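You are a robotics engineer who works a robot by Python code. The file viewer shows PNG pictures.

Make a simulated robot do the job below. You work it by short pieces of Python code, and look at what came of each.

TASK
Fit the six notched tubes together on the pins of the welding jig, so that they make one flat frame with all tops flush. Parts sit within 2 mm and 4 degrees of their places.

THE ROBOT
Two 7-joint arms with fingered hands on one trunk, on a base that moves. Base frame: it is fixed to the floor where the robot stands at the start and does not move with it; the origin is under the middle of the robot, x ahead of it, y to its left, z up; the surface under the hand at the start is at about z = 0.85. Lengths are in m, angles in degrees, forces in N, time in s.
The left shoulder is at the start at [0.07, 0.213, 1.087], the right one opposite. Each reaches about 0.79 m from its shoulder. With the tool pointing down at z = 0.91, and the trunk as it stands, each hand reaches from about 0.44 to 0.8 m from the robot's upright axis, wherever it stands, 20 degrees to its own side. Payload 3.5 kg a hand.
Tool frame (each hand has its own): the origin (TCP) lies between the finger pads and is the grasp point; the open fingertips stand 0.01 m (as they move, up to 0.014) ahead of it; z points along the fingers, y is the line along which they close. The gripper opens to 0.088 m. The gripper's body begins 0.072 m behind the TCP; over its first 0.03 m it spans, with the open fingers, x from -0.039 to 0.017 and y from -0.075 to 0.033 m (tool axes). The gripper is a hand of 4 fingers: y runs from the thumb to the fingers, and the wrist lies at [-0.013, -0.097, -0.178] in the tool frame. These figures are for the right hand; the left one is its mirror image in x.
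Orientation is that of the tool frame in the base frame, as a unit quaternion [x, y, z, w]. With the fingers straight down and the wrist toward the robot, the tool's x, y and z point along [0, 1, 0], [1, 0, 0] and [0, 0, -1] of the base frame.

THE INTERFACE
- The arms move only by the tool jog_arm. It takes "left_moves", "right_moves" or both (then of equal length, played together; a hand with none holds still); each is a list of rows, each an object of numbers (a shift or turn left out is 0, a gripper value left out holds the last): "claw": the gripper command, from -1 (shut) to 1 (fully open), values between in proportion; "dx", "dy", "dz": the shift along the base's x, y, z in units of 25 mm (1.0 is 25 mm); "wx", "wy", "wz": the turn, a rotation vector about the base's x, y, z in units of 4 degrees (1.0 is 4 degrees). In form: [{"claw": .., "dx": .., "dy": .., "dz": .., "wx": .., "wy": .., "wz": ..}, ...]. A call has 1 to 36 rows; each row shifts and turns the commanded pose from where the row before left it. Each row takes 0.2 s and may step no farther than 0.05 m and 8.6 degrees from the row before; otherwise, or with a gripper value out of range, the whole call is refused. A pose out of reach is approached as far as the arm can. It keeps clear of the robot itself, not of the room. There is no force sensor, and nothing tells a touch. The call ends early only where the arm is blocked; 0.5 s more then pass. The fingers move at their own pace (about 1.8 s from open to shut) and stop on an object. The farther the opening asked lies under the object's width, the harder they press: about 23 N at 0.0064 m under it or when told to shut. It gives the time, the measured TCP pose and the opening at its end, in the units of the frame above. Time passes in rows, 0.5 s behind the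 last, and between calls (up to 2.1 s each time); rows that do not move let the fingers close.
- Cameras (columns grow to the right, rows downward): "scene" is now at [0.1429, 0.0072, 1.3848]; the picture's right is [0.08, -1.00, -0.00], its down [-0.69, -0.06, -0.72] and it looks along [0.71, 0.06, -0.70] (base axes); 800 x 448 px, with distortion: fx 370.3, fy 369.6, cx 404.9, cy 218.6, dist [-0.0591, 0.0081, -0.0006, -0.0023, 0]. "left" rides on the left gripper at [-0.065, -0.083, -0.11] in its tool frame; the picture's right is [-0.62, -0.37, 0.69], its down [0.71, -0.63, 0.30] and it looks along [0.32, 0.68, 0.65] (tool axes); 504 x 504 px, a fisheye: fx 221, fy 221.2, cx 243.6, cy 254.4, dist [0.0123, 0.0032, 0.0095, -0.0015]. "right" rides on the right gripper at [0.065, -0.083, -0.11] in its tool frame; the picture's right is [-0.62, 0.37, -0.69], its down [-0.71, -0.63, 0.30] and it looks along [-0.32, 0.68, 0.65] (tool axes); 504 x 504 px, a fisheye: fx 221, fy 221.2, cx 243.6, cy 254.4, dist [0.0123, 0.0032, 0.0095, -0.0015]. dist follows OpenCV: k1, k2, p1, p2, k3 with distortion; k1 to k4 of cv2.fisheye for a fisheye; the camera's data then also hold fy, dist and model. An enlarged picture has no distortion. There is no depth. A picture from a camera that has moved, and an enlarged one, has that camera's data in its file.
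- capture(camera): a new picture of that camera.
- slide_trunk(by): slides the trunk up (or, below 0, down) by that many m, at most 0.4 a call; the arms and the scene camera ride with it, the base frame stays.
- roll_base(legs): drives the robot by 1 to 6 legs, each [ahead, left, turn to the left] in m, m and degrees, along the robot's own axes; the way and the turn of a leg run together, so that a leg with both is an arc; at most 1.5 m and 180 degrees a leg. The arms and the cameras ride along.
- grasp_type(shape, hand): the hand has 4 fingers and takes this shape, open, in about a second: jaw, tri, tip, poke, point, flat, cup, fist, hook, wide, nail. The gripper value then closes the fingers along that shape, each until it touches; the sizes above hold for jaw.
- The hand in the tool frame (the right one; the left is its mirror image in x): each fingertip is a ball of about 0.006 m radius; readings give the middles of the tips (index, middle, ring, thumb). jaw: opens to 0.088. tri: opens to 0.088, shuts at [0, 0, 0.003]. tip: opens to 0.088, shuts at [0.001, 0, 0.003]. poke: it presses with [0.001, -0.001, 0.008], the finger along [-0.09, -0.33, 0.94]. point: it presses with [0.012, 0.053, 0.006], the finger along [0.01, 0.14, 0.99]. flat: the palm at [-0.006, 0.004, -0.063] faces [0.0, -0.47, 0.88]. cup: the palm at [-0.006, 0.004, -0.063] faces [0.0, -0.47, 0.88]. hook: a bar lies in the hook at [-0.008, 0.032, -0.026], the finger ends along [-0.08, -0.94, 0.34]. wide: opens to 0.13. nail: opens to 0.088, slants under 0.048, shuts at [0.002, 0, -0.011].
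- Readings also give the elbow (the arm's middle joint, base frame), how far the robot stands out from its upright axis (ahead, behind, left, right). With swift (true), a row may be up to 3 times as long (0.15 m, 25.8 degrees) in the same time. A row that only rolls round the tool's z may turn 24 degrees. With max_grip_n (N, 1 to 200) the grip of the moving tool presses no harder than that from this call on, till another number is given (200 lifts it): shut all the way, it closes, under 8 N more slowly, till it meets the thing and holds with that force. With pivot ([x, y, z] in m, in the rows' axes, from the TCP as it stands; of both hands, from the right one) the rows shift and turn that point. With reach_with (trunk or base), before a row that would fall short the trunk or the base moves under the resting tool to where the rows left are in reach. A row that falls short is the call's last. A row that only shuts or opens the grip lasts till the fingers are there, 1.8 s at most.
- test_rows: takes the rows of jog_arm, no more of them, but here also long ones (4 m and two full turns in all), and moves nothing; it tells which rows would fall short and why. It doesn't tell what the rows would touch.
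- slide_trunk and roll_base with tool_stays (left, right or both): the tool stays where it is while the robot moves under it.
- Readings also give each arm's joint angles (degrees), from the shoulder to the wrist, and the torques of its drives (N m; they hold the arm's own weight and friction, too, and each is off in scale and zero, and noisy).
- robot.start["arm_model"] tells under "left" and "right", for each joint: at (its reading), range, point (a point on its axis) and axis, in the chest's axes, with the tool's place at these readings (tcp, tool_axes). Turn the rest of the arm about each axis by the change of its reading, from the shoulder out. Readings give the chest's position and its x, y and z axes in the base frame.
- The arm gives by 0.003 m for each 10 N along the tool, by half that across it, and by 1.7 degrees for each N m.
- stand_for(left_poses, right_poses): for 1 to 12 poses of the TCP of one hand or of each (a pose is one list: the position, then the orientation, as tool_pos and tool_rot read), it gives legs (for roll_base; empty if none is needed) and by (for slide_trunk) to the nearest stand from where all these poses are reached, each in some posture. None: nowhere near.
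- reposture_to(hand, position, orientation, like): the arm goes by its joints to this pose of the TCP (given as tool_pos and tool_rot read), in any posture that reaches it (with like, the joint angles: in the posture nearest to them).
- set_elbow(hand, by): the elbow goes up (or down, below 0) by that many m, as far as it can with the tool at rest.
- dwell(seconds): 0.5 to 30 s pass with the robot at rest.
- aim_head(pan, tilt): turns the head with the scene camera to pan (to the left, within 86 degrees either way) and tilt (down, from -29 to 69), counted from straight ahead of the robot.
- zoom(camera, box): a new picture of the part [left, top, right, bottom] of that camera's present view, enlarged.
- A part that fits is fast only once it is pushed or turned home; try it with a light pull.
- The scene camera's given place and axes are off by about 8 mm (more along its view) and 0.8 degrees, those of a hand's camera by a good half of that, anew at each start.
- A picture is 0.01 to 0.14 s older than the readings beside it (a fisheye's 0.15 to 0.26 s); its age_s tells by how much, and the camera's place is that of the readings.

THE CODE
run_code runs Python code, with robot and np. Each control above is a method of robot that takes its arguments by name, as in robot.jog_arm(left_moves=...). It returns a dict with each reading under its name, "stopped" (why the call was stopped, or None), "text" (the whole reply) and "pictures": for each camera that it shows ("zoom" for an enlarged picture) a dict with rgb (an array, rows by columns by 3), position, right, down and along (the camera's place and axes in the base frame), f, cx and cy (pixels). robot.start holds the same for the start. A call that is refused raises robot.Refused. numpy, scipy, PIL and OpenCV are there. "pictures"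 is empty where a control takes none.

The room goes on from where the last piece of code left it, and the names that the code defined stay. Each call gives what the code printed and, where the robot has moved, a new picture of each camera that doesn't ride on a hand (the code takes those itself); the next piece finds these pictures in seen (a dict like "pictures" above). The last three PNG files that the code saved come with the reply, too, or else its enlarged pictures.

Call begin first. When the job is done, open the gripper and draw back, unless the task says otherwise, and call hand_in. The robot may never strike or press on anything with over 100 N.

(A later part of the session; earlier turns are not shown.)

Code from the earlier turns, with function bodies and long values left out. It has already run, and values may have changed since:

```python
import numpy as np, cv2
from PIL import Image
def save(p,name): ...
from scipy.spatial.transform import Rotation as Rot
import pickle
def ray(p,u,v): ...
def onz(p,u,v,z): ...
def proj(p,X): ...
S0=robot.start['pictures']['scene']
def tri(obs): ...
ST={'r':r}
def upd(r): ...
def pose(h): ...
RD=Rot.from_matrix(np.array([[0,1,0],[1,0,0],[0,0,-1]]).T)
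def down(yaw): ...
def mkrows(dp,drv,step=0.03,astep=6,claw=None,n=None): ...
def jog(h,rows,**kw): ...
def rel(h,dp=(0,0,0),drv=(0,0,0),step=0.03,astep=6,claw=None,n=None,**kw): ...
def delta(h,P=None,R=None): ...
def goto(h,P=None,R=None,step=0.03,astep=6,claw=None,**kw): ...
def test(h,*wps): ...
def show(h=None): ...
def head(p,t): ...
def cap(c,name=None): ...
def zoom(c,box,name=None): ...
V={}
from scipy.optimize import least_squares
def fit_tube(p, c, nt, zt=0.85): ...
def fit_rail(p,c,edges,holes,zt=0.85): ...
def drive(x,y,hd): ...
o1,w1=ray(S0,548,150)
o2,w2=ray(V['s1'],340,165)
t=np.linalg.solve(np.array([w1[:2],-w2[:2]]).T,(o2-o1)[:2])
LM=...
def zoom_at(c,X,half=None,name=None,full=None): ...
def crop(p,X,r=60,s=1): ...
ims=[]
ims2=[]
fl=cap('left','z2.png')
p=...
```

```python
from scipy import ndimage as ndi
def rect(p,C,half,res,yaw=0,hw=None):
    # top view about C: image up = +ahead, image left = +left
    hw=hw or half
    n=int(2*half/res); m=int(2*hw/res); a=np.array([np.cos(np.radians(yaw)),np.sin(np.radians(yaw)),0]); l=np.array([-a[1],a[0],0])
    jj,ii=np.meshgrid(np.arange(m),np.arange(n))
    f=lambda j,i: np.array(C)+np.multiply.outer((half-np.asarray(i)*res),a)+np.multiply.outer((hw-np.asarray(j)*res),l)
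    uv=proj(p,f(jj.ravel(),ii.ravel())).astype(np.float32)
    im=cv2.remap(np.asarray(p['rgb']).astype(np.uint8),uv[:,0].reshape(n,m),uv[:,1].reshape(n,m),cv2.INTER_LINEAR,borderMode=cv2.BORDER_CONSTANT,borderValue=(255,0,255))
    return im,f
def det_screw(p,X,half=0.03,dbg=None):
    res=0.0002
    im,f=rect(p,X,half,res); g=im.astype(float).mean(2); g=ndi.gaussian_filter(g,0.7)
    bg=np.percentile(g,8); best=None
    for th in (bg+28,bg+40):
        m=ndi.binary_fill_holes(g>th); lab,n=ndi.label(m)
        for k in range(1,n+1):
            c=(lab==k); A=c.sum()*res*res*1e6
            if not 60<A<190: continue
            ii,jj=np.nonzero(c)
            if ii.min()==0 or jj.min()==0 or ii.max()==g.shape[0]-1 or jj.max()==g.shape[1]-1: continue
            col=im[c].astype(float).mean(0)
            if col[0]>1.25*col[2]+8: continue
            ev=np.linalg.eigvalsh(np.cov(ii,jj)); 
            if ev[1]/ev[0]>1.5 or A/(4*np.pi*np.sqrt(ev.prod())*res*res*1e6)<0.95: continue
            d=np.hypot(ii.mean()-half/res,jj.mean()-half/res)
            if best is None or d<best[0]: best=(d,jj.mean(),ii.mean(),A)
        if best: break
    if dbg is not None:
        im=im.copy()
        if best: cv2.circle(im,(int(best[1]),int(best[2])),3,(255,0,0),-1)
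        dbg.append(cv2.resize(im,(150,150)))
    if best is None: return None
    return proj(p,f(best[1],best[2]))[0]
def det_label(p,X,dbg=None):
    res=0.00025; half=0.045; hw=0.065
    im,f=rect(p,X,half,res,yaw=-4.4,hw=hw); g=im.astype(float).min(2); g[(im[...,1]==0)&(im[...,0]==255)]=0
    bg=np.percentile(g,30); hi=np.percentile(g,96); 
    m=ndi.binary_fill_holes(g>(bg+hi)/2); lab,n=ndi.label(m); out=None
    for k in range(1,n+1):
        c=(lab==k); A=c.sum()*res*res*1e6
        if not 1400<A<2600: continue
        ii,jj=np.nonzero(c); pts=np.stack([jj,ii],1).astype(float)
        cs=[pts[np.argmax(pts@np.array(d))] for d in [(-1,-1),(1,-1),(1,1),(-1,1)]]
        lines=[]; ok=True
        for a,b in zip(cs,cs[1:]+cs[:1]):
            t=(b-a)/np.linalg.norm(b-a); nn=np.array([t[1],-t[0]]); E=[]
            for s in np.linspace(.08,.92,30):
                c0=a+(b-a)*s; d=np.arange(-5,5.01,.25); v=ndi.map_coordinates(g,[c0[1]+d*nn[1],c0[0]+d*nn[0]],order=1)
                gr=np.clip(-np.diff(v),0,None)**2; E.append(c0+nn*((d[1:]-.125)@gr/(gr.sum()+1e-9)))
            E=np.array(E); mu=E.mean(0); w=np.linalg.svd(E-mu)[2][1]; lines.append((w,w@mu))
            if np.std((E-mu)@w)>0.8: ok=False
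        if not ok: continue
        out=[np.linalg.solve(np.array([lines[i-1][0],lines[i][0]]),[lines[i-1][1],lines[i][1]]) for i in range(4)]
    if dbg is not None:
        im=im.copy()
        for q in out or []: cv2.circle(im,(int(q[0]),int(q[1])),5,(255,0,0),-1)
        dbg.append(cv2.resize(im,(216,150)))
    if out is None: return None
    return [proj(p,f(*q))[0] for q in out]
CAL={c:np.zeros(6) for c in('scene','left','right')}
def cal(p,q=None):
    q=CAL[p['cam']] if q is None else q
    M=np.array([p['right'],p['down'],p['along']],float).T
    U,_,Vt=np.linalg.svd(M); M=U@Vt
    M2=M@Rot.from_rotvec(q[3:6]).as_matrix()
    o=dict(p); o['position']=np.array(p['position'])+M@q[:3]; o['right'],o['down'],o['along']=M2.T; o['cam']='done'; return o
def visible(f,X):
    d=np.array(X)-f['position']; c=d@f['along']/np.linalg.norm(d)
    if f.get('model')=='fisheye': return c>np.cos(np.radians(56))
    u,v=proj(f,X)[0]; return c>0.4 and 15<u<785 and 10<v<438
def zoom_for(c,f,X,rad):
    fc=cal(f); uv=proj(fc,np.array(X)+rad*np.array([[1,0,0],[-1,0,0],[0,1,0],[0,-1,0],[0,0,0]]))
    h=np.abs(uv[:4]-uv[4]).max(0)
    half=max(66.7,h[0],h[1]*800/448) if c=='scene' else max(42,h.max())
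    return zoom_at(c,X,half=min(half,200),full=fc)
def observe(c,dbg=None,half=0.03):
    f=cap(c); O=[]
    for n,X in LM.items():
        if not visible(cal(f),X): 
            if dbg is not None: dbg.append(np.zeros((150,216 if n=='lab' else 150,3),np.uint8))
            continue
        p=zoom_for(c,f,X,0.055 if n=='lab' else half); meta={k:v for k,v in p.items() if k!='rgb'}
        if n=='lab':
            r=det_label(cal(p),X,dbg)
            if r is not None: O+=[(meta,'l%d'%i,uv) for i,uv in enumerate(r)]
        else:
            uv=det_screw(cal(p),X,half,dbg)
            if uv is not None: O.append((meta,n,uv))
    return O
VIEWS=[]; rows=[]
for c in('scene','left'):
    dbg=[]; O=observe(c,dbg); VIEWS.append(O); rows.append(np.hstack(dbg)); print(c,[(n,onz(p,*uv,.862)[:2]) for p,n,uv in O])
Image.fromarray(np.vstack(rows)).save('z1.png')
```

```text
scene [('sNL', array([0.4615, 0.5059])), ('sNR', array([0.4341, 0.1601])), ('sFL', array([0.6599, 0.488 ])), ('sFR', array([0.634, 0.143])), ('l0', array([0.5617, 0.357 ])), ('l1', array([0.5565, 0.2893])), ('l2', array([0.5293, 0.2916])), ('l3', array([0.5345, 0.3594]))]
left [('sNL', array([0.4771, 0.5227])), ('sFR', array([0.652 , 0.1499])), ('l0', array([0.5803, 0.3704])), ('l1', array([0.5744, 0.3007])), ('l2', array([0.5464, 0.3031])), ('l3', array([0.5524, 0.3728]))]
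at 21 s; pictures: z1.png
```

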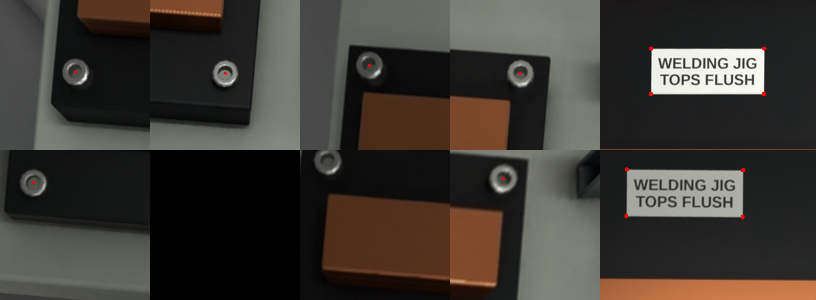

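```python
for n in LM: LM[n]=LM[n]+np.array([0.010,0.006,0])
def Rt(yaw,pitch=0,roll=0):
    # pitch>0: fingers lean back toward the wrist side (camera looks more down)
    return Rot.from_euler('z',yaw,degrees=True)*Rot.from_euler('y',pitch,degrees=True)*Rot.from_euler('x',roll,degrees=True)*RD
test('left',([0.50,0.33,1.05],Rt(-4)),([0.47,0.33,0.98],Rt(-30)),([0.50,0.36,1.0],Rt(-60)),([0.55,0.40,1.0],Rt(-94)),([0.55,0.45,0.88],Rt(-94)),([0.55,0.2,0.88],Rt(-94)))
test('left',([0.50,0.33,1.05],Rt(-4)),([0.48,0.33,0.88],Rt(-4)),([0.62,0.33,0.88],Rt(-4)),([0.62,0.33,1.0],Rt(40)),([0.55,0.33,0.88],Rt(86)))
test('right',([0.45,0.05,1.1],Rt(30)),([0.5,0.12,1.0],Rt(86)),([0.5,0.2,0.95],Rt(86)),([0.55,0.15,0.95],Rt(115)))
```

```text
every row is in reach
left fingertips at the last pose, as now bent (base frame): [[0.542, 0.152, 0.879], [0.556, 0.15, 0.878], [0.57, 0.149, 0.881], [0.554, 0.251, 0.879]]
every row is in reach
left fingertips at the last pose, as now bent (base frame): [[0.559, 0.379, 0.879], [0.545, 0.381, 0.878], [0.531, 0.382, 0.881], [0.547, 0.281, 0.879]]
right hand would fall short: row 1, 4 (row 1: the arm would meet the robot's body; short by 0.108 m and 15.0 degrees; another posture of the arm reaches the last pose; with reach_with the robot looks for a place from which the rows are in reach)
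right fingertips at the last pose, as now bent (base frame): [[0.525, 0.193, 0.948], [0.537, 0.199, 0.947], [0.55, 0.205, 0.95], [0.571, 0.105, 0.949]]
at 21 s; pictures: scene
```

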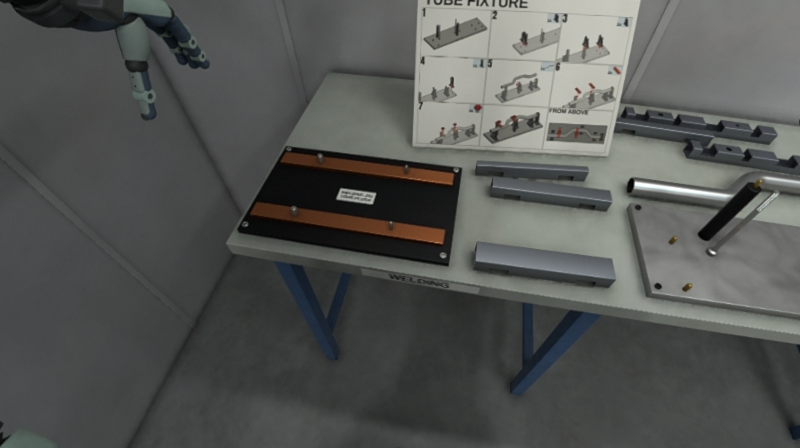

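```python
rows=[]
def collect(c):
    dbg=[]; O=observe(c,dbg); VIEWS.append(O); rows.append(np.hstack(dbg)); return len(O)
for P,R in [([0.47,0.36,1.08],Rt(-4)),([0.46,0.30,0.97],Rt(-4)),([0.50,0.42,0.96],Rt(-20)),([0.50,0.40,1.02],Rt(-55)),([0.55,0.42,0.96],Rt(-94))]:
    goto('left',P,R); upd(robot.dwell(seconds=0.6)); show('left'); print(collect('left'))
Image.fromarray(np.vstack(rows)).save('z1.png'); cap('left','z2.png');
```

```text
left [0.4724 0.3618 1.0798] rv [ 0.    0.16 -4.05] w 0.0877 J [155.4, 40.8, 53.2, 112.3, 66.2, -13.1, -22.6] elb [0.1842, 0.5559, 1.2953] T [8.41, -5.44, 5.6, -3.47, -0.55, 0.59, -0.06]
base [-0.0279, 0.186, -4.1] chest [-0.0247, 0.1827, 1.0867] head [10.1, 51.9] t 23.6
8
left [0.4585 0.2975 0.9701] rv [ 0.16 -0.32 -4.05] w 0.0877 J [141.7, 32.5, 53.8, 124.5, 59.9, 5.3, -3.4] elb [0.2398, 0.5174, 1.2844] T [9.92, -1.77, 5.53, -2.61, -0.09, 0.68, -0.03]
base [-0.0279, 0.186, -4.1] chest [-0.0253, 0.1823, 1.0876] head [10.1, 51.9] t 25.8
7
left [0.4997 0.4231 0.9609] rv [  0.     0.16 -19.79] w 0.0877 J [143.4, 58.1, 43.3, 112.8, 50.1, -2.8, -52.7] elb [0.1952, 0.6202, 1.2144] T [8.99, -8.95, 7.5, -2.07, -1.07, 0.4, -0.02]
base [-0.0279, 0.186, -4.1] chest [-0.0247, 0.1818, 1.0875] head [10.1, 51.9] t 27.8
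6
left [0.4997 0.3999 1.0189] rv [  0.    0.  -55.2] w 0.0877 J [144.3, 53.1, 45.7, 97.2, 45.9, -34.2, -85.3] elb [0.2046, 0.6059, 1.2281] T [9.96, -8.18, 7.44, -2.26, -1.14, 0.13, -0.04]
base [-0.0279, 0.186, -4.1] chest [-0.0237, 0.1828, 1.0854] head [10.1, 51.9] t 30.0
8
left [0.5502 0.4206 0.9628] rv [ -0.36   0.18 -93.78] w 0.0877 J [125.5, 34.0, 31.9, 61.9, 28.3, -72.9, -121.7] elb [0.2886, 0.5272, 1.2123] T [13.88, -4.96, 4.71, -3.37, -0.72, -0.22, -0.09]
base [-0.0279, 0.186, -4.1] chest [-0.0233, 0.1827, 1.0854] head [10.1, 51.9] t 32.5
6
at 33 s; pictures: scene, z1.png, z2.png
```

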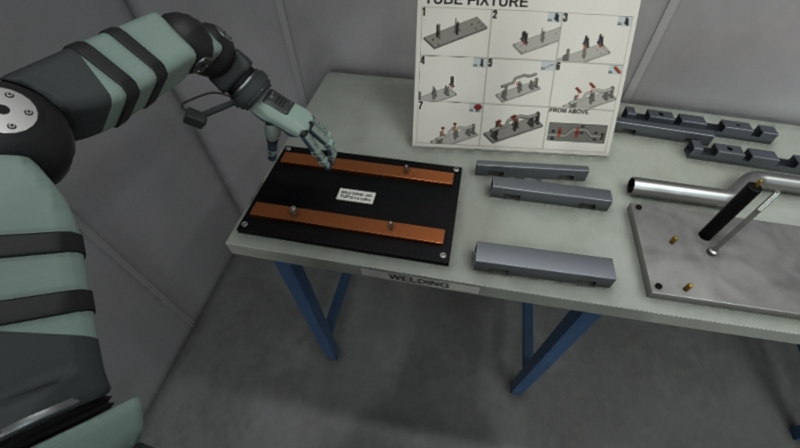

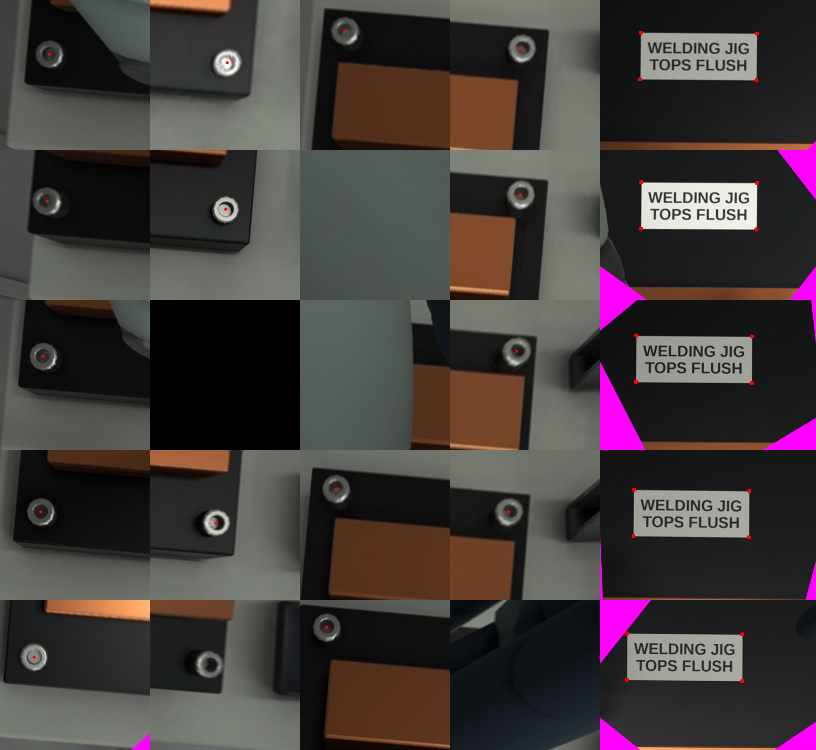

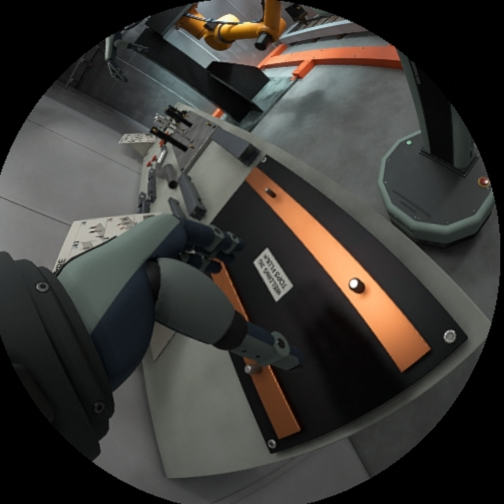

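```python
rows=[]
for P,R in [([0.55,0.33,0.98],Rt(-94)),([0.55,0.40,1.0],Rt(-70,20,0)),([0.55,0.40,1.0],Rt(-50,-15,-15)),([0.52,0.36,0.98],Rt(-10,20,15)),([0.53,0.36,1.0],Rt(-10,0,-25)),([0.53,0.30,1.0],Rt(30,10,0)),([0.52,0.36,0.95],Rt(-4,0,0))]:
    r=goto('left',P,R); upd(robot.dwell(seconds=0.6)); print(pose('left')[0],collect('left'))
    if r['stopped']: break
goto('left',[0.46,0.50,1.12],Rt(-4)); upd(robot.dwell(seconds=0.6))
for pt in [(10,52),(25,40),(-15,45),(15,65),(40,50),(0,30)]:
    head(*pt); upd(robot.dwell(seconds=0.5)); print(pt,collect('scene'))
head(10,48)
Image.fromarray(np.vstack(rows)[::2,::2]).save('z1.png')
```

```text
[0.5506 0.3268 0.978 ] 2
[0.5515 0.4025 1.0002] 8
[0.5481 0.3993 0.9992] 7
[0.5202 0.3607 0.9813] 6
[0.5309 0.3613 0.9988] 3
[0.5287 0.2978 1.0005] 7
[0.5197 0.3594 0.9509] 6
(10, 52) 8
(25, 40) 8
(-15, 45) 8
(15, 65) 8
(40, 50) 8
(0, 30) 8
at 67 s; pictures: scene, z1.png
```

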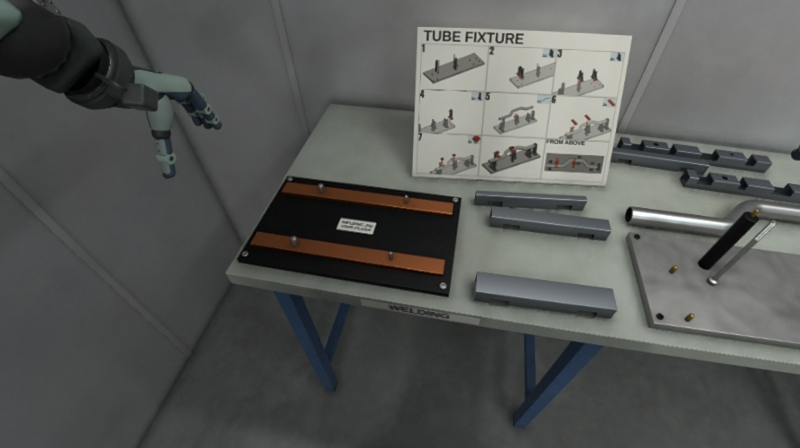

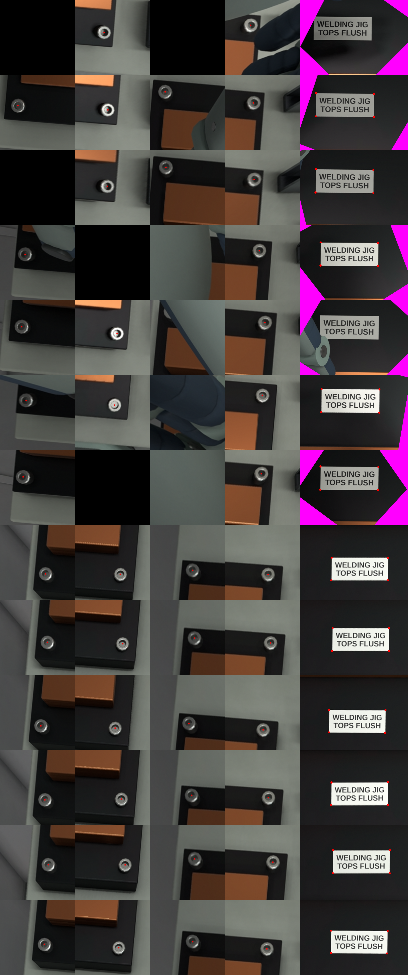

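```python
show('right')
test('right',([0.52,-0.15,1.1],Rt(10)),([0.55,-0.02,1.05],Rt(45)),([0.55,0.12,1.0],Rt(86)),([0.55,0.2,0.96],Rt(86)),([0.55,0.2,0.98],Rt(70,20,0)),([0.55,0.25,1.0],Rt(50,-10,15)))
```

```text
right [ 0.3984 -0.1813  1.1716] rv [ 0.    0.   -4.05] w 0.0875 J [170.0, -11.5, -51.0, 100.6, -54.2, -36.2, 3.9] elb [0.0978, -0.0021, 1.3738] T [8.31, -1.86, -2.08, -4.15, 0.06, 0.6, -0.02]
base [-0.0279, 0.186, -4.1] chest [-0.0241, 0.1817, 1.087] head [10.0, 47.9] t 66.7
every row is in reach
right fingertips at the last pose, as now bent (base frame): [[0.576, 0.291, 1.007], [0.587, 0.284, 1.003], [0.598, 0.275, 1.002], [0.517, 0.213, 0.99]]
at 67 s; pictures: scene
```

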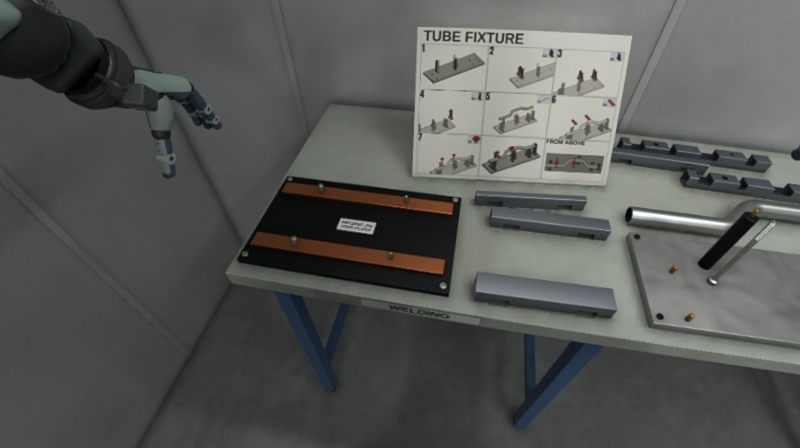

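```python
rows=[]
goto('right',[0.52,-0.15,1.12],Rt(10)); goto('right',[0.55,-0.02,1.05],Rt(45))
for P,R in [([0.55,0.12,1.0],Rt(86)),([0.55,0.2,0.96],Rt(86)),([0.55,0.2,0.98],Rt(70,20,0)),([0.55,0.25,1.0],Rt(50,-10,15)),([0.52,0.27,0.98],Rt(25,0,-10)),([0.55,0.2,1.02],Rt(60,0,-20))]:
    r=goto('right',P,R); upd(robot.dwell(seconds=0.6)); print(pose('right')[0],collect('right'))
    if r['stopped']: break
show('right')
Image.fromarray(np.vstack(rows)[::2,::2]).save('z1.png'); cap('right','z2.png')
names=['sNL','sNR','sFL','sFR','l0','l1','l2','l3']; cams=['scene','left','right']
def ba(VIEWS,sp=0.0006,sr=0.0015):
    Vs=[O for O in VIEWS if len(O)>=3]
    pre=[]
    for O in Vs:
        p=O[0][0]; M=np.array([p['right'],p['down'],p['along']],float).T; U,_,Vt=np.linalg.svd(M); M=U@Vt
        d=np.array([[(uv[0]-q['cx'])/q['f'],(uv[1]-q['cy'])/q['f'],1] for q,n,uv in O]); d/=np.linalg.norm(d,axis=1)[:,None]
        pre.append((cams.index(p['cam']),np.array(p['position']),M,d,[names.index(n) for q,n,uv in O]))
    X0=np.array([np.mean([onz(p,*uv,.862) for O in Vs for p,n,uv in O if n==k],0) for k in names])
    def fun(x,det=False):
        C=x[:18].reshape(3,6); X=x[18:42].reshape(8,3); N=x[42:].reshape(-1,6); res=[]
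        for (ci,o,M,d,idx),nz in zip(pre,N):
            q=C[ci]+nz; o2=o+M@q[:3]; M2=M@Rot.from_rotvec(q[3:]).as_matrix()
            e=np.cross(X[idx]-o2,d@M2.T); sg=np.where(np.array(idx)<4,0.0004,0.00012)
            res.append((e/sg[:,None]).ravel())
        if det: return res
        return np.concatenate(res+[(N[:,:3]/sp).ravel(),(N[:,3:]/sr).ravel(),(C[:,:3]/.008).ravel(),(C[:,3:]/.014).ravel()])
    s=least_squares(fun,np.concatenate([np.zeros(18),X0.ravel(),np.zeros(6*len(pre))]),x_scale=1e-3)
    cov=np.linalg.inv(s.jac.T@s.jac); sd=np.sqrt(np.diag(cov))
    x=s.x; C=x[:18].reshape(3,6)
    for i,c in enumerate(cams): print(c,(C[i,:3]*1e3).round(2),np.degrees(C[i,3:]).round(3),'+-',(sd[6*i:6*i+3]*1e3).round(2),np.degrees(sd[6*i+3:6*i+6]).round(3))
    X=x[18:42].reshape(8,3); print(X, sd[18:21])
    N=x[42:].reshape(-1,6)
    for (ci,*_),nz,r in zip(pre,N,fun(x,True)): print(cams[ci],(nz[:3]*1e3).round(1),np.degrees(nz[3:]).round(2),np.sqrt(np.mean(r**2)).round(2))
    return C,X
C,XL=ba(VIEWS)
```

```text
[0.5515 0.1198 1.0007] 5
[0.5495 0.1985 0.9601] 6
[0.5473 0.2007 0.9781] 6
[0.5494 0.2484 1.    ] 6
[0.5206 0.2701 0.9809] 5
[0.55   0.2003 1.0191] 5
right [0.55   0.2003 1.0191] rv [-18.59 -10.4   59.18] w 0.0876 J [134.5, 2.7, 52.4, 83.0, 28.6, -16.3, -64.6] elb [0.2493, -0.0428, 1.2822] T [17.2, 2.47, 5.83, -3.47, -0.75, 0.54, 0.05]
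base [-0.0279, 0.186, -4.1] chest [-0.0228, 0.1828, 1.087] head [10.0, 47.9] t 85.7
scene [ -4.45 -11.51  -2.64] [ 0.474 -0.506  0.166] +- [0.97 0.98 1.07] [0.08  0.083 0.088]
left [-2.01  2.29  2.31] [ 0.159 -0.423 -0.145] +- [0.6  0.52 0.61] [0.09  0.068 0.086]
right [-4.04  3.11 -1.6 ] [-0.149 -0.116  0.118] +- [0.75 0.67 0.64] [0.108 0.108 0.097]
[[0.4805 0.5256 0.8636]
 [0.4509 0.1708 0.8641]
 [0.686  0.5086 0.8634]
 [0.6561 0.1539 0.8641]
 [0.5854 0.3736 0.8611]
 [0.5796 0.3037 0.8612]
 [0.5515 0.306  0.8611]
 [0.5573 0.376  0.8611]] [0.0005 0.0005 0.0009]
scene [ 0.   0.  -0.1] [0. 0. 0.] 0.15
left [ 0.4 -0.3 -0.2] [ 0.03  0.07 -0.05] 0.16
left [ 0.1  0.4 -0.2] [-0.06  0.03  0.  ] 0.15
left [ 0.3  0.3 -0.2] [-0.04  0.03  0.03] 0.14
left [ 0.2 -0.8  0. ] [ 0.04  0.02 -0.  ] 0.18
left [-0.7  0.3 -0.2] [-0.04 -0.08  0.  ] 0.13
left [ 0.6 -0.5 -0.3] [0.05 0.06 0.01] 0.2
left [ 0.2  0.2 -0.4] [ 0.01 -0.01  0.01] 0.26
left [-0.4 -0.8  0.5] [ 0.1  -0.02 -0.02] 0.2
left [-0.4  0.3 -0.4] [-0.03 -0.04  0.02] 0.13
left [0.1 0.7 0.6] [-0.06 -0.03  0.  ] 0.35
left [-0.2 -0.   0.5] [ 0.02 -0.02  0.01] 0.15
left [-0.1  0.3  0.1] [-0.01 -0.01 -0.03] 0.16
scene [-0. -0. -0.] [0. 0. 0.] 0.12
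scene [-0.  -0.   0.1] [ 0. -0.  0.] 0.12
scene [ 0.  0. -0.] [-0.01  0.   -0.01] 0.07
scene [-0.  0.  0.] [-0.   -0.01  0.01] 0.11
scene [-0.  -0.   0.1] [ 0.01 -0.01  0.  ] 0.15
scene [ 0. -0. -0.] [-0.    0.01 -0.01] 0.09
right [-0.1  0.2 -0. ] [-0.02 -0.02 -0.02] 0.14
right [-0.7  0.3  0. ] [-0.03 -0.06 -0.01] 0.18
right [ 0.7 -0.1  0. ] [0.   0.07 0.07] 0.17
right [ 0.2  0.4 -0.6] [-0.01 -0.   -0.02] 0.23
right [-0.2 -0.8  0.8] [ 0.08 -0.01 -0.04] 0.32
right [ 0.1  0.1 -0.2] [-0.02  0.01  0.02] 0.16
at 86 s; pictures: scene, z1.png, z2.png
```

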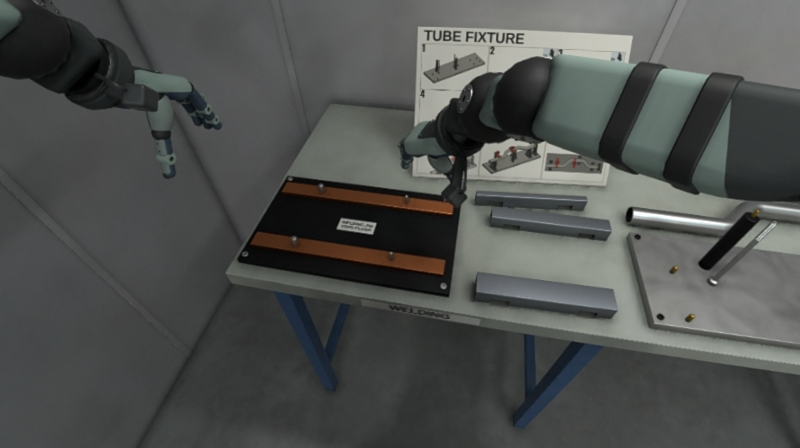

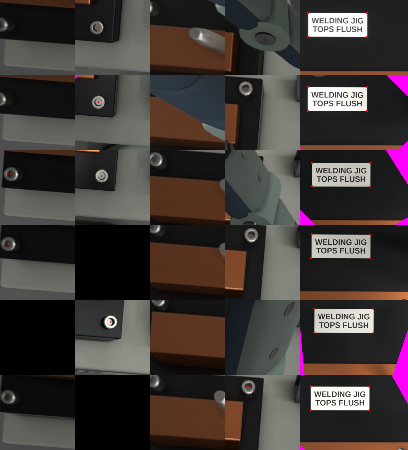

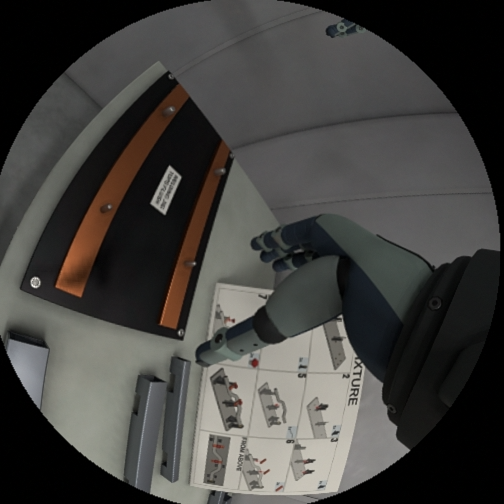

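```python
for i,c in enumerate(cams): CAL[c]=C[i].copy()
def set_jig(XL):
    global JC,JYAW,JA,JL
    JC=np.append(XL[:4,:2].mean(0),0); l=(XL[0]+XL[2]-XL[1]-XL[3])[:2]; JYAW=np.degrees(np.arctan2(-l[0],l[1]))
    JA=np.array([np.cos(np.radians(JYAW)),np.sin(np.radians(JYAW)),0]); JL=np.array([-JA[1],JA[0],0])
    for i,n in enumerate(names[:4]): LM[n]=XL[i].copy()
    LM['lab']=XL[4:].mean(0)
def J2W(v): v=np.array(v,float); return JC+np.multiply.outer(v[...,0],JA)+np.multiply.outer(v[...,1],JL)+np.multiply.outer(v[...,2],[0,0,1.])
def W2J(X): d=np.array(X,float)-JC; return np.stack([d@JA,d@JL,d[...,2]],-1)
set_jig(XL); print(JC,JYAW); LMJ=W2J(XL); print(LMJ*1e3)
pickle.dump((CAL,LMJ),open('cal.pkl','wb'))
goto('right',[0.55,0.14,0.97],Rt(80)); upd(robot.dwell(seconds=0.6))
fr=cal(cap('right')); fs=cal(cap('scene'))
ims=[[],[]]; PZ={}
for n,(a,l) in dict(NL=(-.068,.09),NR=(-.068,-.08),FL=(.068,.09),FR=(.068,-.08)).items():
    X=J2W([a,l,0.877])
    for k,(c,f) in enumerate((('scene',fs),('right',fr))):
        p=cal(zoom_at(c,X,full=f)); PZ[n,c]=p; ims[k].append(crop(p,X,55,2))
Image.fromarray(np.vstack([np.hstack(i) for i in ims])).save('z1.png')
```

```text
[0.5684 0.3397 0.    ] -4.789436085429354
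[[-103.0863  177.9057  863.6375]
 [-102.9597 -178.15    864.1044]
 [ 103.0863  178.1198  863.4025]
 [ 102.9597 -177.8754  864.0872]
 [  14.1071   35.166   861.1405]
 [  14.1313  -35.0145  861.1825]
 [ -14.0107  -35.0148  861.1402]
 [ -14.0581   35.1617  861.1139]]
at 88 s; pictures: scene, z1.png
```

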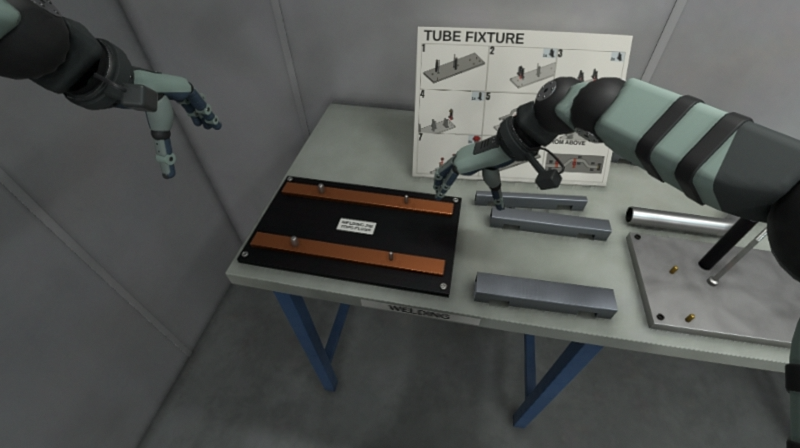

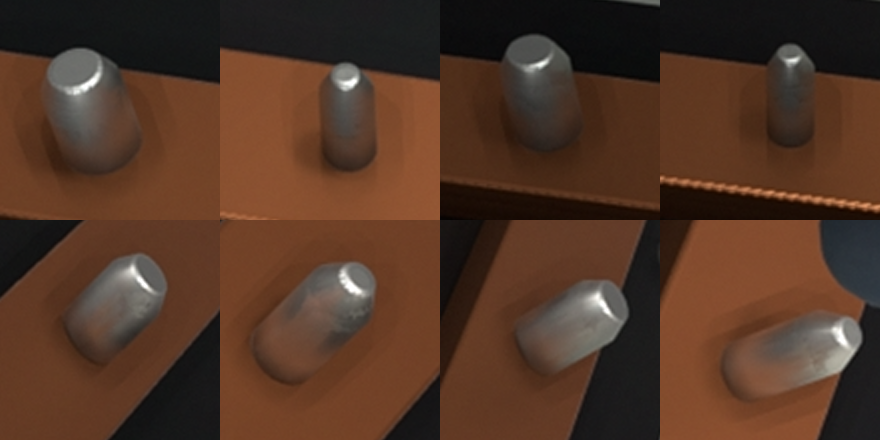

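```python
def refine(c,half=0.012,quiet=False,dbg=None):
    O=observe(c,dbg,half=half)
    if not O: print('no landmarks',c); return CAL[c].copy()
    XW=J2W(LMJ); sp,sr=(0.0004,0.0006) if c=='scene' else (0.001,0.002)
    def fun(nz):
        res=[]
        for p,n,uv in O:
            o,w=ray(cal(p,CAL[c]+nz),*uv); res.append(np.cross(XW[names.index(n)]-o,w)/(0.00025 if n[0]=='s' else 0.0001))
        return np.concatenate(res+[nz[:3]/sp,nz[3:]/sr])
    s=least_squares(fun,np.zeros(6),x_scale=1e-3,loss='soft_l1',f_scale=2)
    if not quiet: print('refine',c,[n for _,n,_ in O],(s.x[:3]*1e3).round(2),np.degrees(s.x[3:]).round(2),'rms',np.sqrt(np.mean(s.fun[:-6]**2)).round(2))
    return CAL[c]+s.x
Q={c:refine(c) for c in('scene','right')}
def recal(p,c,q):  # p was corrected with CAL[c]; apply the rest
    o=dict(p); o['cam']=c; return cal(o,q-CAL[c])
tops=dict(NL=((75,70),(150,53)),NR=((125,74),(136,56)),FL=((90,50),(174,78)),FR=((129,52),(190,111)))
for n,(a,l) in dict(NL=(-.068,.09),NR=(-.068,-.08),FL=(.068,.09),FR=(.068,-.08)).items():
    X=J2W([a,l,0.877]); obs=[]
    for c,t in zip(('scene','right'),tops[n]):
        uv=proj(PZ[n,c],X)[0]+(np.array(t)-110)/2; obs.append((recal(PZ[n,c],c,Q[c]),*uv))
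    P,e=tri(obs); print(n,W2J(P)*1e3,np.array(e)*1e3)
pj=cal(zoom('scene',[235,160,475,300],'z1.png'),Q['scene'])
pr=cal(zoom_at('right',J2W([-0.068,-0.15,0.865]),half=60,name='z2.png',full=fr),Q['right'])
```

```text
refine scene ['sNL', 'sNR', 'sFL', 'sFR', 'l0', 'l1', 'l2', 'l3'] [ 0.04  0.   -0.02] [-0.  0. -0.] rms 0.09
refine right ['sNR', 'l0', 'l1', 'l2', 'l3'] [-0.26 -0.11  0.46] [-0.04 -0.02  0.01] rms 0.12
NL [-70.0946  91.7984 888.7057] [0.0949 0.0949]
NR [-70.2512 -83.2665 889.0909] [0.1024 0.1024]
FL [ 69.6065  91.8464 889.0223] [0.0067 0.0067]
FR [ 70.0784 -82.9084 888.8847] [0.0974 0.0974]
at 88 s; pictures: z1.png, z2.png
```

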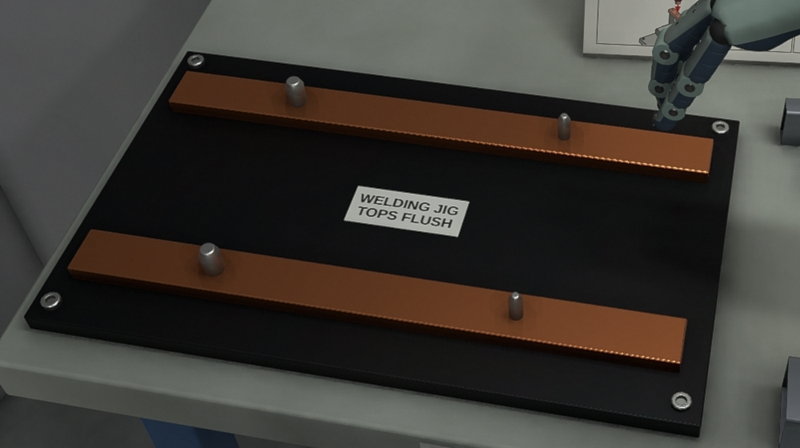

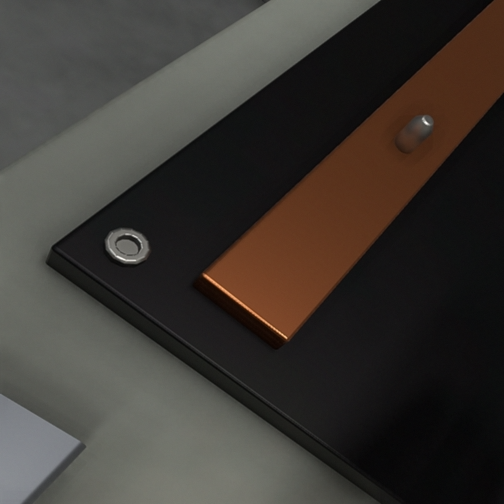

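```python
for a,b in [((683,357),(202,274)),((687,319),(291,339)),((700,428),(51,248))]:
    P,e=tri([(pj,*a),(pr,*b)]); print(W2J(P)*1e3,np.array(e)*1e3)
for uv in [(68,268),(92,229),(169,103),(186,71),(711,171),(714,139)]: print(W2J(onz(pj,*uv,0.871))*1e3)
print(W2J(onz(pj,699,436,0.851))*1e3,W2J(onz(pr,47,263,0.851))*1e3)
ZT=0.851
fit_tube(cal(V['A0']),[(53,227),(65,272),(736,263),(724,306),(74,127),(729,159)],[(135,255),(226,260),(559,278),(652,282)],ZT)
fit_tube(cal(V['BC0']),[(125,259),(132,311),(718,287),(707,338),(135,206),(713,231)],[(194,290),(273,294),(563,308),(645,311)],ZT)
fit_tube(cal(V['BC0']),[(66,154),(73,205),(622,141),(615,193),(67,131),(618,119)],[(132,180),(208,178),(481,172),(556,170)],ZT)
qR1=fit_rail(cal(V['R1a']),[(41,228),(45,272),(765,246),(751,292),(47,189),(753,207)],[(82,229),(147,231),(265,234),(298,235),(418,238),(507,240),(643,243),(689,245)],[(205.5,211),(573,221)],ZT)
qR2=fit_rail(cal(V['R2a']),[(120,159),(124,201),(762,176),(756,219),(130,128),(759,143)],[(159,160),(214,162),(321,165),(350,166),(458,169),(535,171),(655,174),(696,175)],[(269,146.5),(595.5,154)],ZT)
qD=fit_tube(cal(V['R2a']),[(34,204),(43,247),(462,220),(461,263),(43,183),(462,197)],[(86,229),(144,231),(353,239),(413,241)],ZT)
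```

```text
[ -84.0207 -176.3708  875.2618] [0.5299 0.5299]
[ -55.3025 -174.5095  871.3193] [0.774 0.774]
[-114.5591 -189.5476  859.3863] [0.1121 0.1121]
[-85.2268 173.5577 871.    ]
[-55.7218 173.3642 871.    ]
[ 52.6406 172.9959 871.    ]
[ 83.5739 174.5603 871.    ]
[  56.6278 -176.3244  871.    ]
[  84.2109 -175.2986  871.    ]
[-114.3687 -189.7711  851.    ] [-113.7327 -189.9926  851.    ]
c [0.4478 0.008 ] yaw -3.34 LWH [218.9969  38.4999  29.0243] notch [ 84.5025  54.4108 -54.4774 -84.532 ] depth 13.575596979978586 rms 0.31
c [ 0.6073 -0.0246] yaw -3.68 LWH [219.193   27.7821  29.4382] notch [ 84.7187  54.7114 -54.3114 -84.8071] depth 13.770985890863349 rms 0.3
c [0.6665 0.004 ] yaw 1.63 LWH [219.3186  12.8272  28.9604] notch [ 84.774   54.4341 -54.7364 -84.7855] depth 13.70687888109121 rms 0.35
c [ 0.7579 -0.5219] yaw -5.57 LWH [338.9563  28.3132  29.2542] 
 notch c [ 134.5411   55.6185  -29.1618 -123.6306] w [30.8438 15.5313 41.5108 21.2556] holes [ 91.9372 -82.4715] rms 0.39
c [ 0.8657 -0.4077] yaw -5.9 LWH [340.0689  28.9407  28.4549] 
 notch c [ 133.4532   54.0193  -31.0434 -124.7599] w [29.445  15.3964 40.5077 21.3561] holes [ 91.4799 -83.1002] rms 0.67
c [ 0.8291 -0.3081] yaw -6.62 LWH [219.9074  18.0509  28.9051] notch [ 85.1588  54.6589 -54.2724 -85.256 ] depth 13.58480817535126 rms 0.47
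at 88 s; pictures: none, as the robot has not moved
```

```python
ZT=0.8505
def R2W(v):
    bx,by,bh=ST['r']['robot x, y, heading']; c,s=np.cos(np.radians(bh)),np.sin(np.radians(bh))
    return np.array([bx+c*v[0]-s*v[1],by+s*v[0]+c*v[1],v[2]])
def hd(): return ST['r']['robot x, y, heading'][2]
def B2W(a,l): return a*JA[:2]+l*JL[:2]
def W2B(X): X=np.array(X); return np.array([X[:2]@JA[:2],X[:2]@JL[:2],X[2] if len(X)>2 else 0])
goto('right',[0.55,0.0,1.08],Rt(45)); goto('right',[0.52,-0.13,1.15],Rt(5)); goto('right',R2W([0.46,-0.33,1.17]),Rt(hd()))
goto('left',R2W([0.50,0.25,1.16]),Rt(hd()))
upd(robot.slide_trunk(by=0.07)); show()
drive(*B2W(0.0,-0.62),-4.8); show()
head(0,69)
```

```text
left [0.4901 0.4008 1.2299] rv [ 0.08 -0.08 -3.97] w 0.0877 J [161.1, 37.3, 49.7, 93.5, 70.3, -25.2, -38.8] elb [0.1681, 0.5453, 1.3802] T [8.7, -6.62, 4.85, -3.63, -0.68, 0.39, -0.07]
right [ 0.408  -0.1757  1.2385] rv [ 0.16  0.32 -3.97] w 0.0876 J [169.7, 47.0, 45.2, 94.7, 77.0, -26.8, -50.5] elb [0.0708, -0.241, 1.3642] T [9.53, -6.74, 6.54, -3.2, -0.83, 0.19, -0.02]
base [-0.0279, 0.186, -4.1] chest [-0.0258, 0.182, 1.1542] head [10.0, 47.9] t 97.6
left [ 0.4667 -0.4166  1.2298] rv [ 0.08 -0.08 -3.4 ] w 0.0877 J [161.2, 37.3, 49.7, 93.5, 70.4, -25.2, -38.8] elb [0.1413, -0.2758, 1.3825] T [8.5, -6.57, 4.73, -3.69, -0.79, 0.5, -0.04]
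right [ 0.3906 -0.9938  1.2401] rv [ 0.16  0.32 -3.49] w 0.0876 J [169.7, 46.9, 45.2, 94.4, 77.0, -26.9, -50.7] elb [0.0544, -1.0573, 1.3648] T [9.06, -6.26, 6.65, -2.65, -0.97, 0.33, -0.01]
base [-0.0474, -0.6372, -3.2] chest [-0.046, -0.64, 1.1542] head [10.0, 47.9] t 102.7
at 104 s; pictures: scene
```

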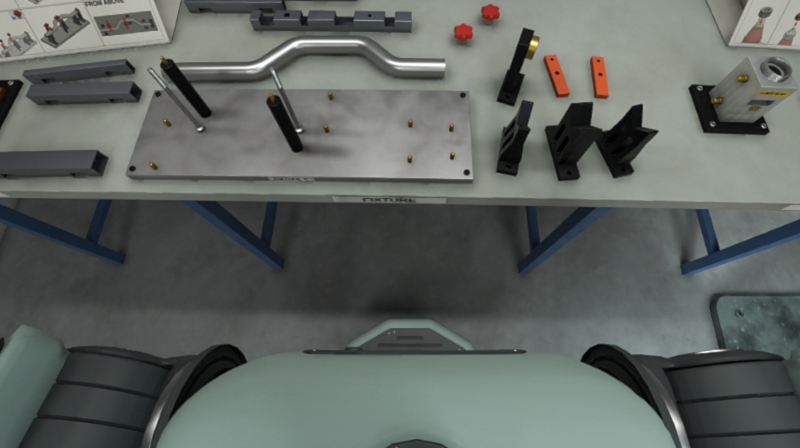

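```python
drive(*B2W(0.15,-0.63),-4.8); show()
head(10,45)
V['s3']=cap('scene'); f=cal(V['s3'])
V['R1b']=zoom_at('scene',[0.758,-0.522,0.865],half=105,name='z1.png',full=f)
V['R2b']=zoom_at('scene',[0.85,-0.385,0.865],half=110,name='z2.png',full=f)
```

```text
left [ 0.6162 -0.4338  1.2297] rv [ 0.08  0.08 -5.11] w 0.0877 J [161.2, 37.3, 49.7, 93.5, 70.4, -25.2, -38.8] elb [0.2985, -0.2861, 1.3829] T [8.47, -6.68, 4.91, -3.96, -0.85, 0.54, -0.06]
right [ 0.5244 -1.0108  1.238 ] rv [ 0.16  0.32 -5.11] w 0.0876 J [169.7, 46.9, 45.2, 94.4, 77.0, -26.9, -50.7] elb [0.186, -1.0646, 1.3612] T [8.54, -7.0, 6.27, -2.74, -0.97, 0.33, -0.04]
base [0.0979, -0.6462, -5.4] chest [0.0975, -0.6442, 1.1552] head [0.1, 68.7] t 106.5
at 108 s; pictures: scene, z1.png, z2.png
```

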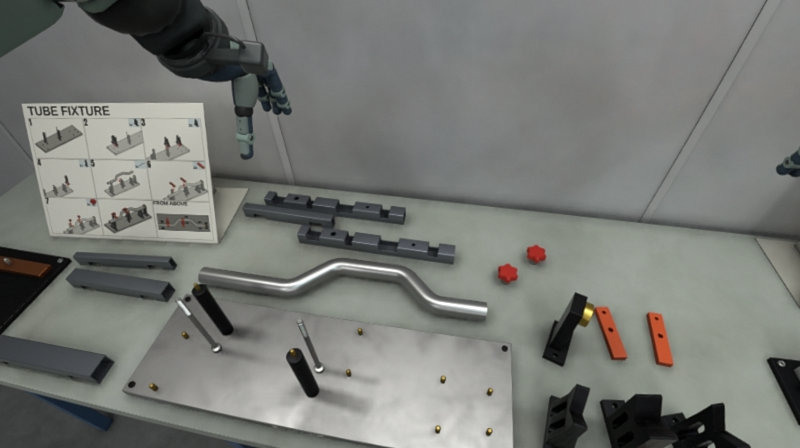

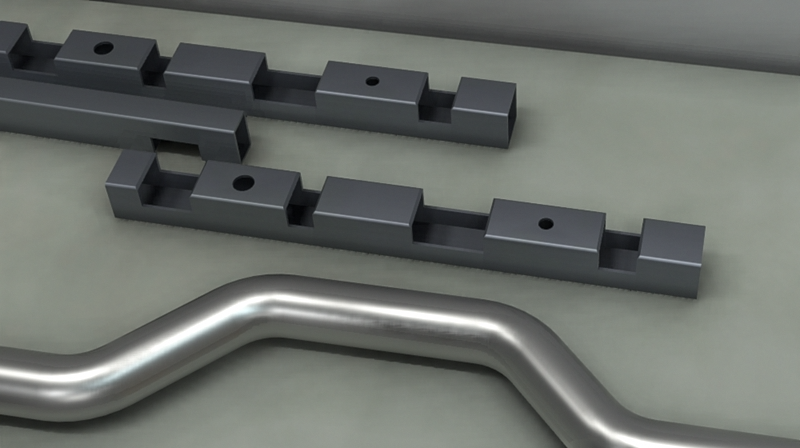

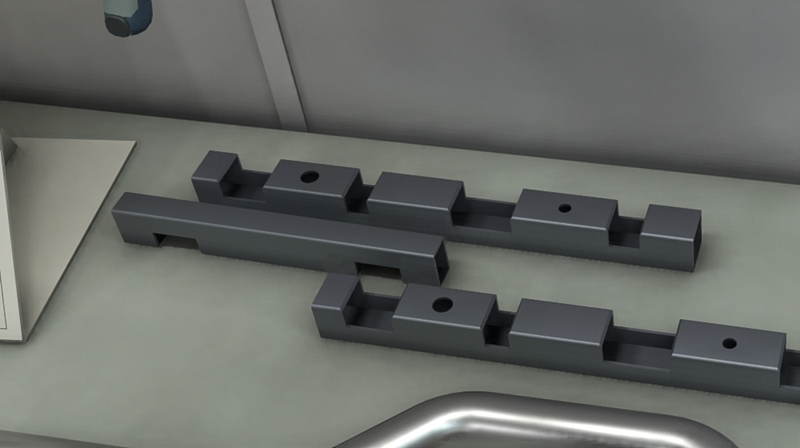

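```python
qR1=fit_rail(cal(V['R1b']),[(105,182),(115,217),(702,265),(696,298),(122,148),(705,226)],[(138,186),(190,193),(285,206),(312,210),(410,224),(485,235),(599,250),(638,256)],[(244,183),(546,224)],ZT)
qR2=fit_rail(cal(V['R2b']),[(191,177),(197,210),(695,239),(694,272),(209,150),(702,209)],[(219,180),(264,186),(344,196),(367,198),(449,209),(512,216),(607,228),(639,232)],[(310,176.5),(565,208)],ZT)
def det_hole(p,X,dia,half=0.012,dbg=None):
    res=0.0001
    im,f=rect(p,X,half,res); g=ndi.gaussian_filter(im.astype(float).mean(2),1.0); n=g.shape[0]
    # circle search on radial gradient (dark inside)
    th=np.linspace(0,2*np.pi,72,endpoint=False); cs,sn=np.cos(th),np.sin(th); R0=dia/2/res; lg=np.log(g+5)
    def sc(cx,cy,R,d=3):
        a=ndi.map_coordinates(lg,[cy+(R+d)*sn,cx+(R+d)*cs],order=1,mode='nearest'); b=ndi.map_coordinates(lg,[cy+(R-d)*sn,cx+(R-d)*cs],order=1,mode='nearest')
        return np.mean(np.tanh((a-b)/0.25))
    m=int(R0+4); best=max(((sc(x,y,R0,6),x,y) for x in range(m,n-m,4) for y in range(m,n-m,4)))
    c=np.array(best[1:],float); R=R0
    for it in range(3):
        d=np.arange(-9,9.01,.5); E=[];Wt=[]
        for a,b in zip(cs,sn):
            v=ndi.map_coordinates(g,[c[1]+(R+d)*b,c[0]+(R+d)*a],order=1,mode='nearest'); gr=np.clip(np.diff(v),0,None)**3
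            E.append(c+np.array([a,b])*(R+(d[1:]-.25)@gr/(gr.sum()+1e-9)))
        E=np.array(E); s=least_squares(lambda q:np.hypot(*(E-q[:2]).T)-q[2],[*c,R],loss='cauchy',f_scale=1.0); c=s.x[:2]; R=s.x[2]
    if dbg is not None:
        im=np.clip(im.astype(float)*1.6,0,255).astype(np.uint8).copy(); cv2.circle(im,(int(round(c[0])),int(round(c[1]))),int(round(R)),(255,0,0),1); dbg.append(im)
    return proj(p,f(*c))[0],2*R*res,np.median(np.abs(s.fun))*res,best[0]
dbg=[]
for key,uvs in (('R1b',[(244,183),(546,224)]),('R2b',[(310,176.5),(565,208)]),('R1a',[(205.5,211),(573,221)]),('R2a',[(269,146.5),(595.5,154)])):
    p=cal(V[key]); H=[]
    for uv,d in zip(uvs,(0.013,0.009)):
        u,D,e,s=det_hole(p,onz(p,*uv,0.879),d,dbg=dbg); H.append(onz(p,*u,0.879)); print(key,H[-1],D*1e3,e*1e3,s)
    print(np.linalg.norm(H[0]-H[1]))
Image.fromarray(np.vstack([np.hstack(dbg[:4]),np.hstack(dbg[4:])])).save('z1.png')
```

```text
c [ 0.7587 -0.5222] yaw -5.81 LWH [339.6025  27.1646  29.6577] 
 notch c [ 134.0239   54.7668  -30.4826 -125.2444] w [31.0484 15.7063 42.3102 21.2777] holes [ 91.0659 -83.1758] rms 0.44
c [ 0.8664 -0.4083] yaw -5.59 LWH [341.1544  28.2962  29.1951] 
 notch c [ 133.309    53.968   -30.7341 -124.691 ] w [31.7379 15.7359 42.0863 20.7775] holes [ 91.1573 -83.199 ] rms 0.9
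R1b [ 0.769  -0.4306  0.879 ] 12.342195851276799 0.04387408197174203 0.9901562956558576
R1b [ 0.7516 -0.6046  0.879 ] 8.338469017358884 0.033105639064429225 0.9930370656627971
0.17486088615293183
R2b [ 0.8763 -0.3166  0.879 ] 12.272951490661606 0.05479069638833707 0.9650935131691634
R2b [ 0.8589 -0.4905  0.879 ] 8.181896054193478 0.04081869883505931 0.9829794817685534
0.17480842207337768
R1a [ 0.769  -0.4304  0.879 ] 12.36985618143282 0.034042909375886415 0.9899266254829515
R1a [ 0.7516 -0.6044  0.879 ] 8.371878025188865 0.03065258945707399 0.9918836047577488
0.17487230398456624
R2a [ 0.8763 -0.3165  0.879 ] 12.33568548472097 0.03307078140068001 0.9721404817296383
R2a [ 0.8589 -0.4905  0.879 ] 8.312818609972952 0.038776053368073 0.9811317560325684
0.17485268678780028
at 108 s; pictures: z1.png
```

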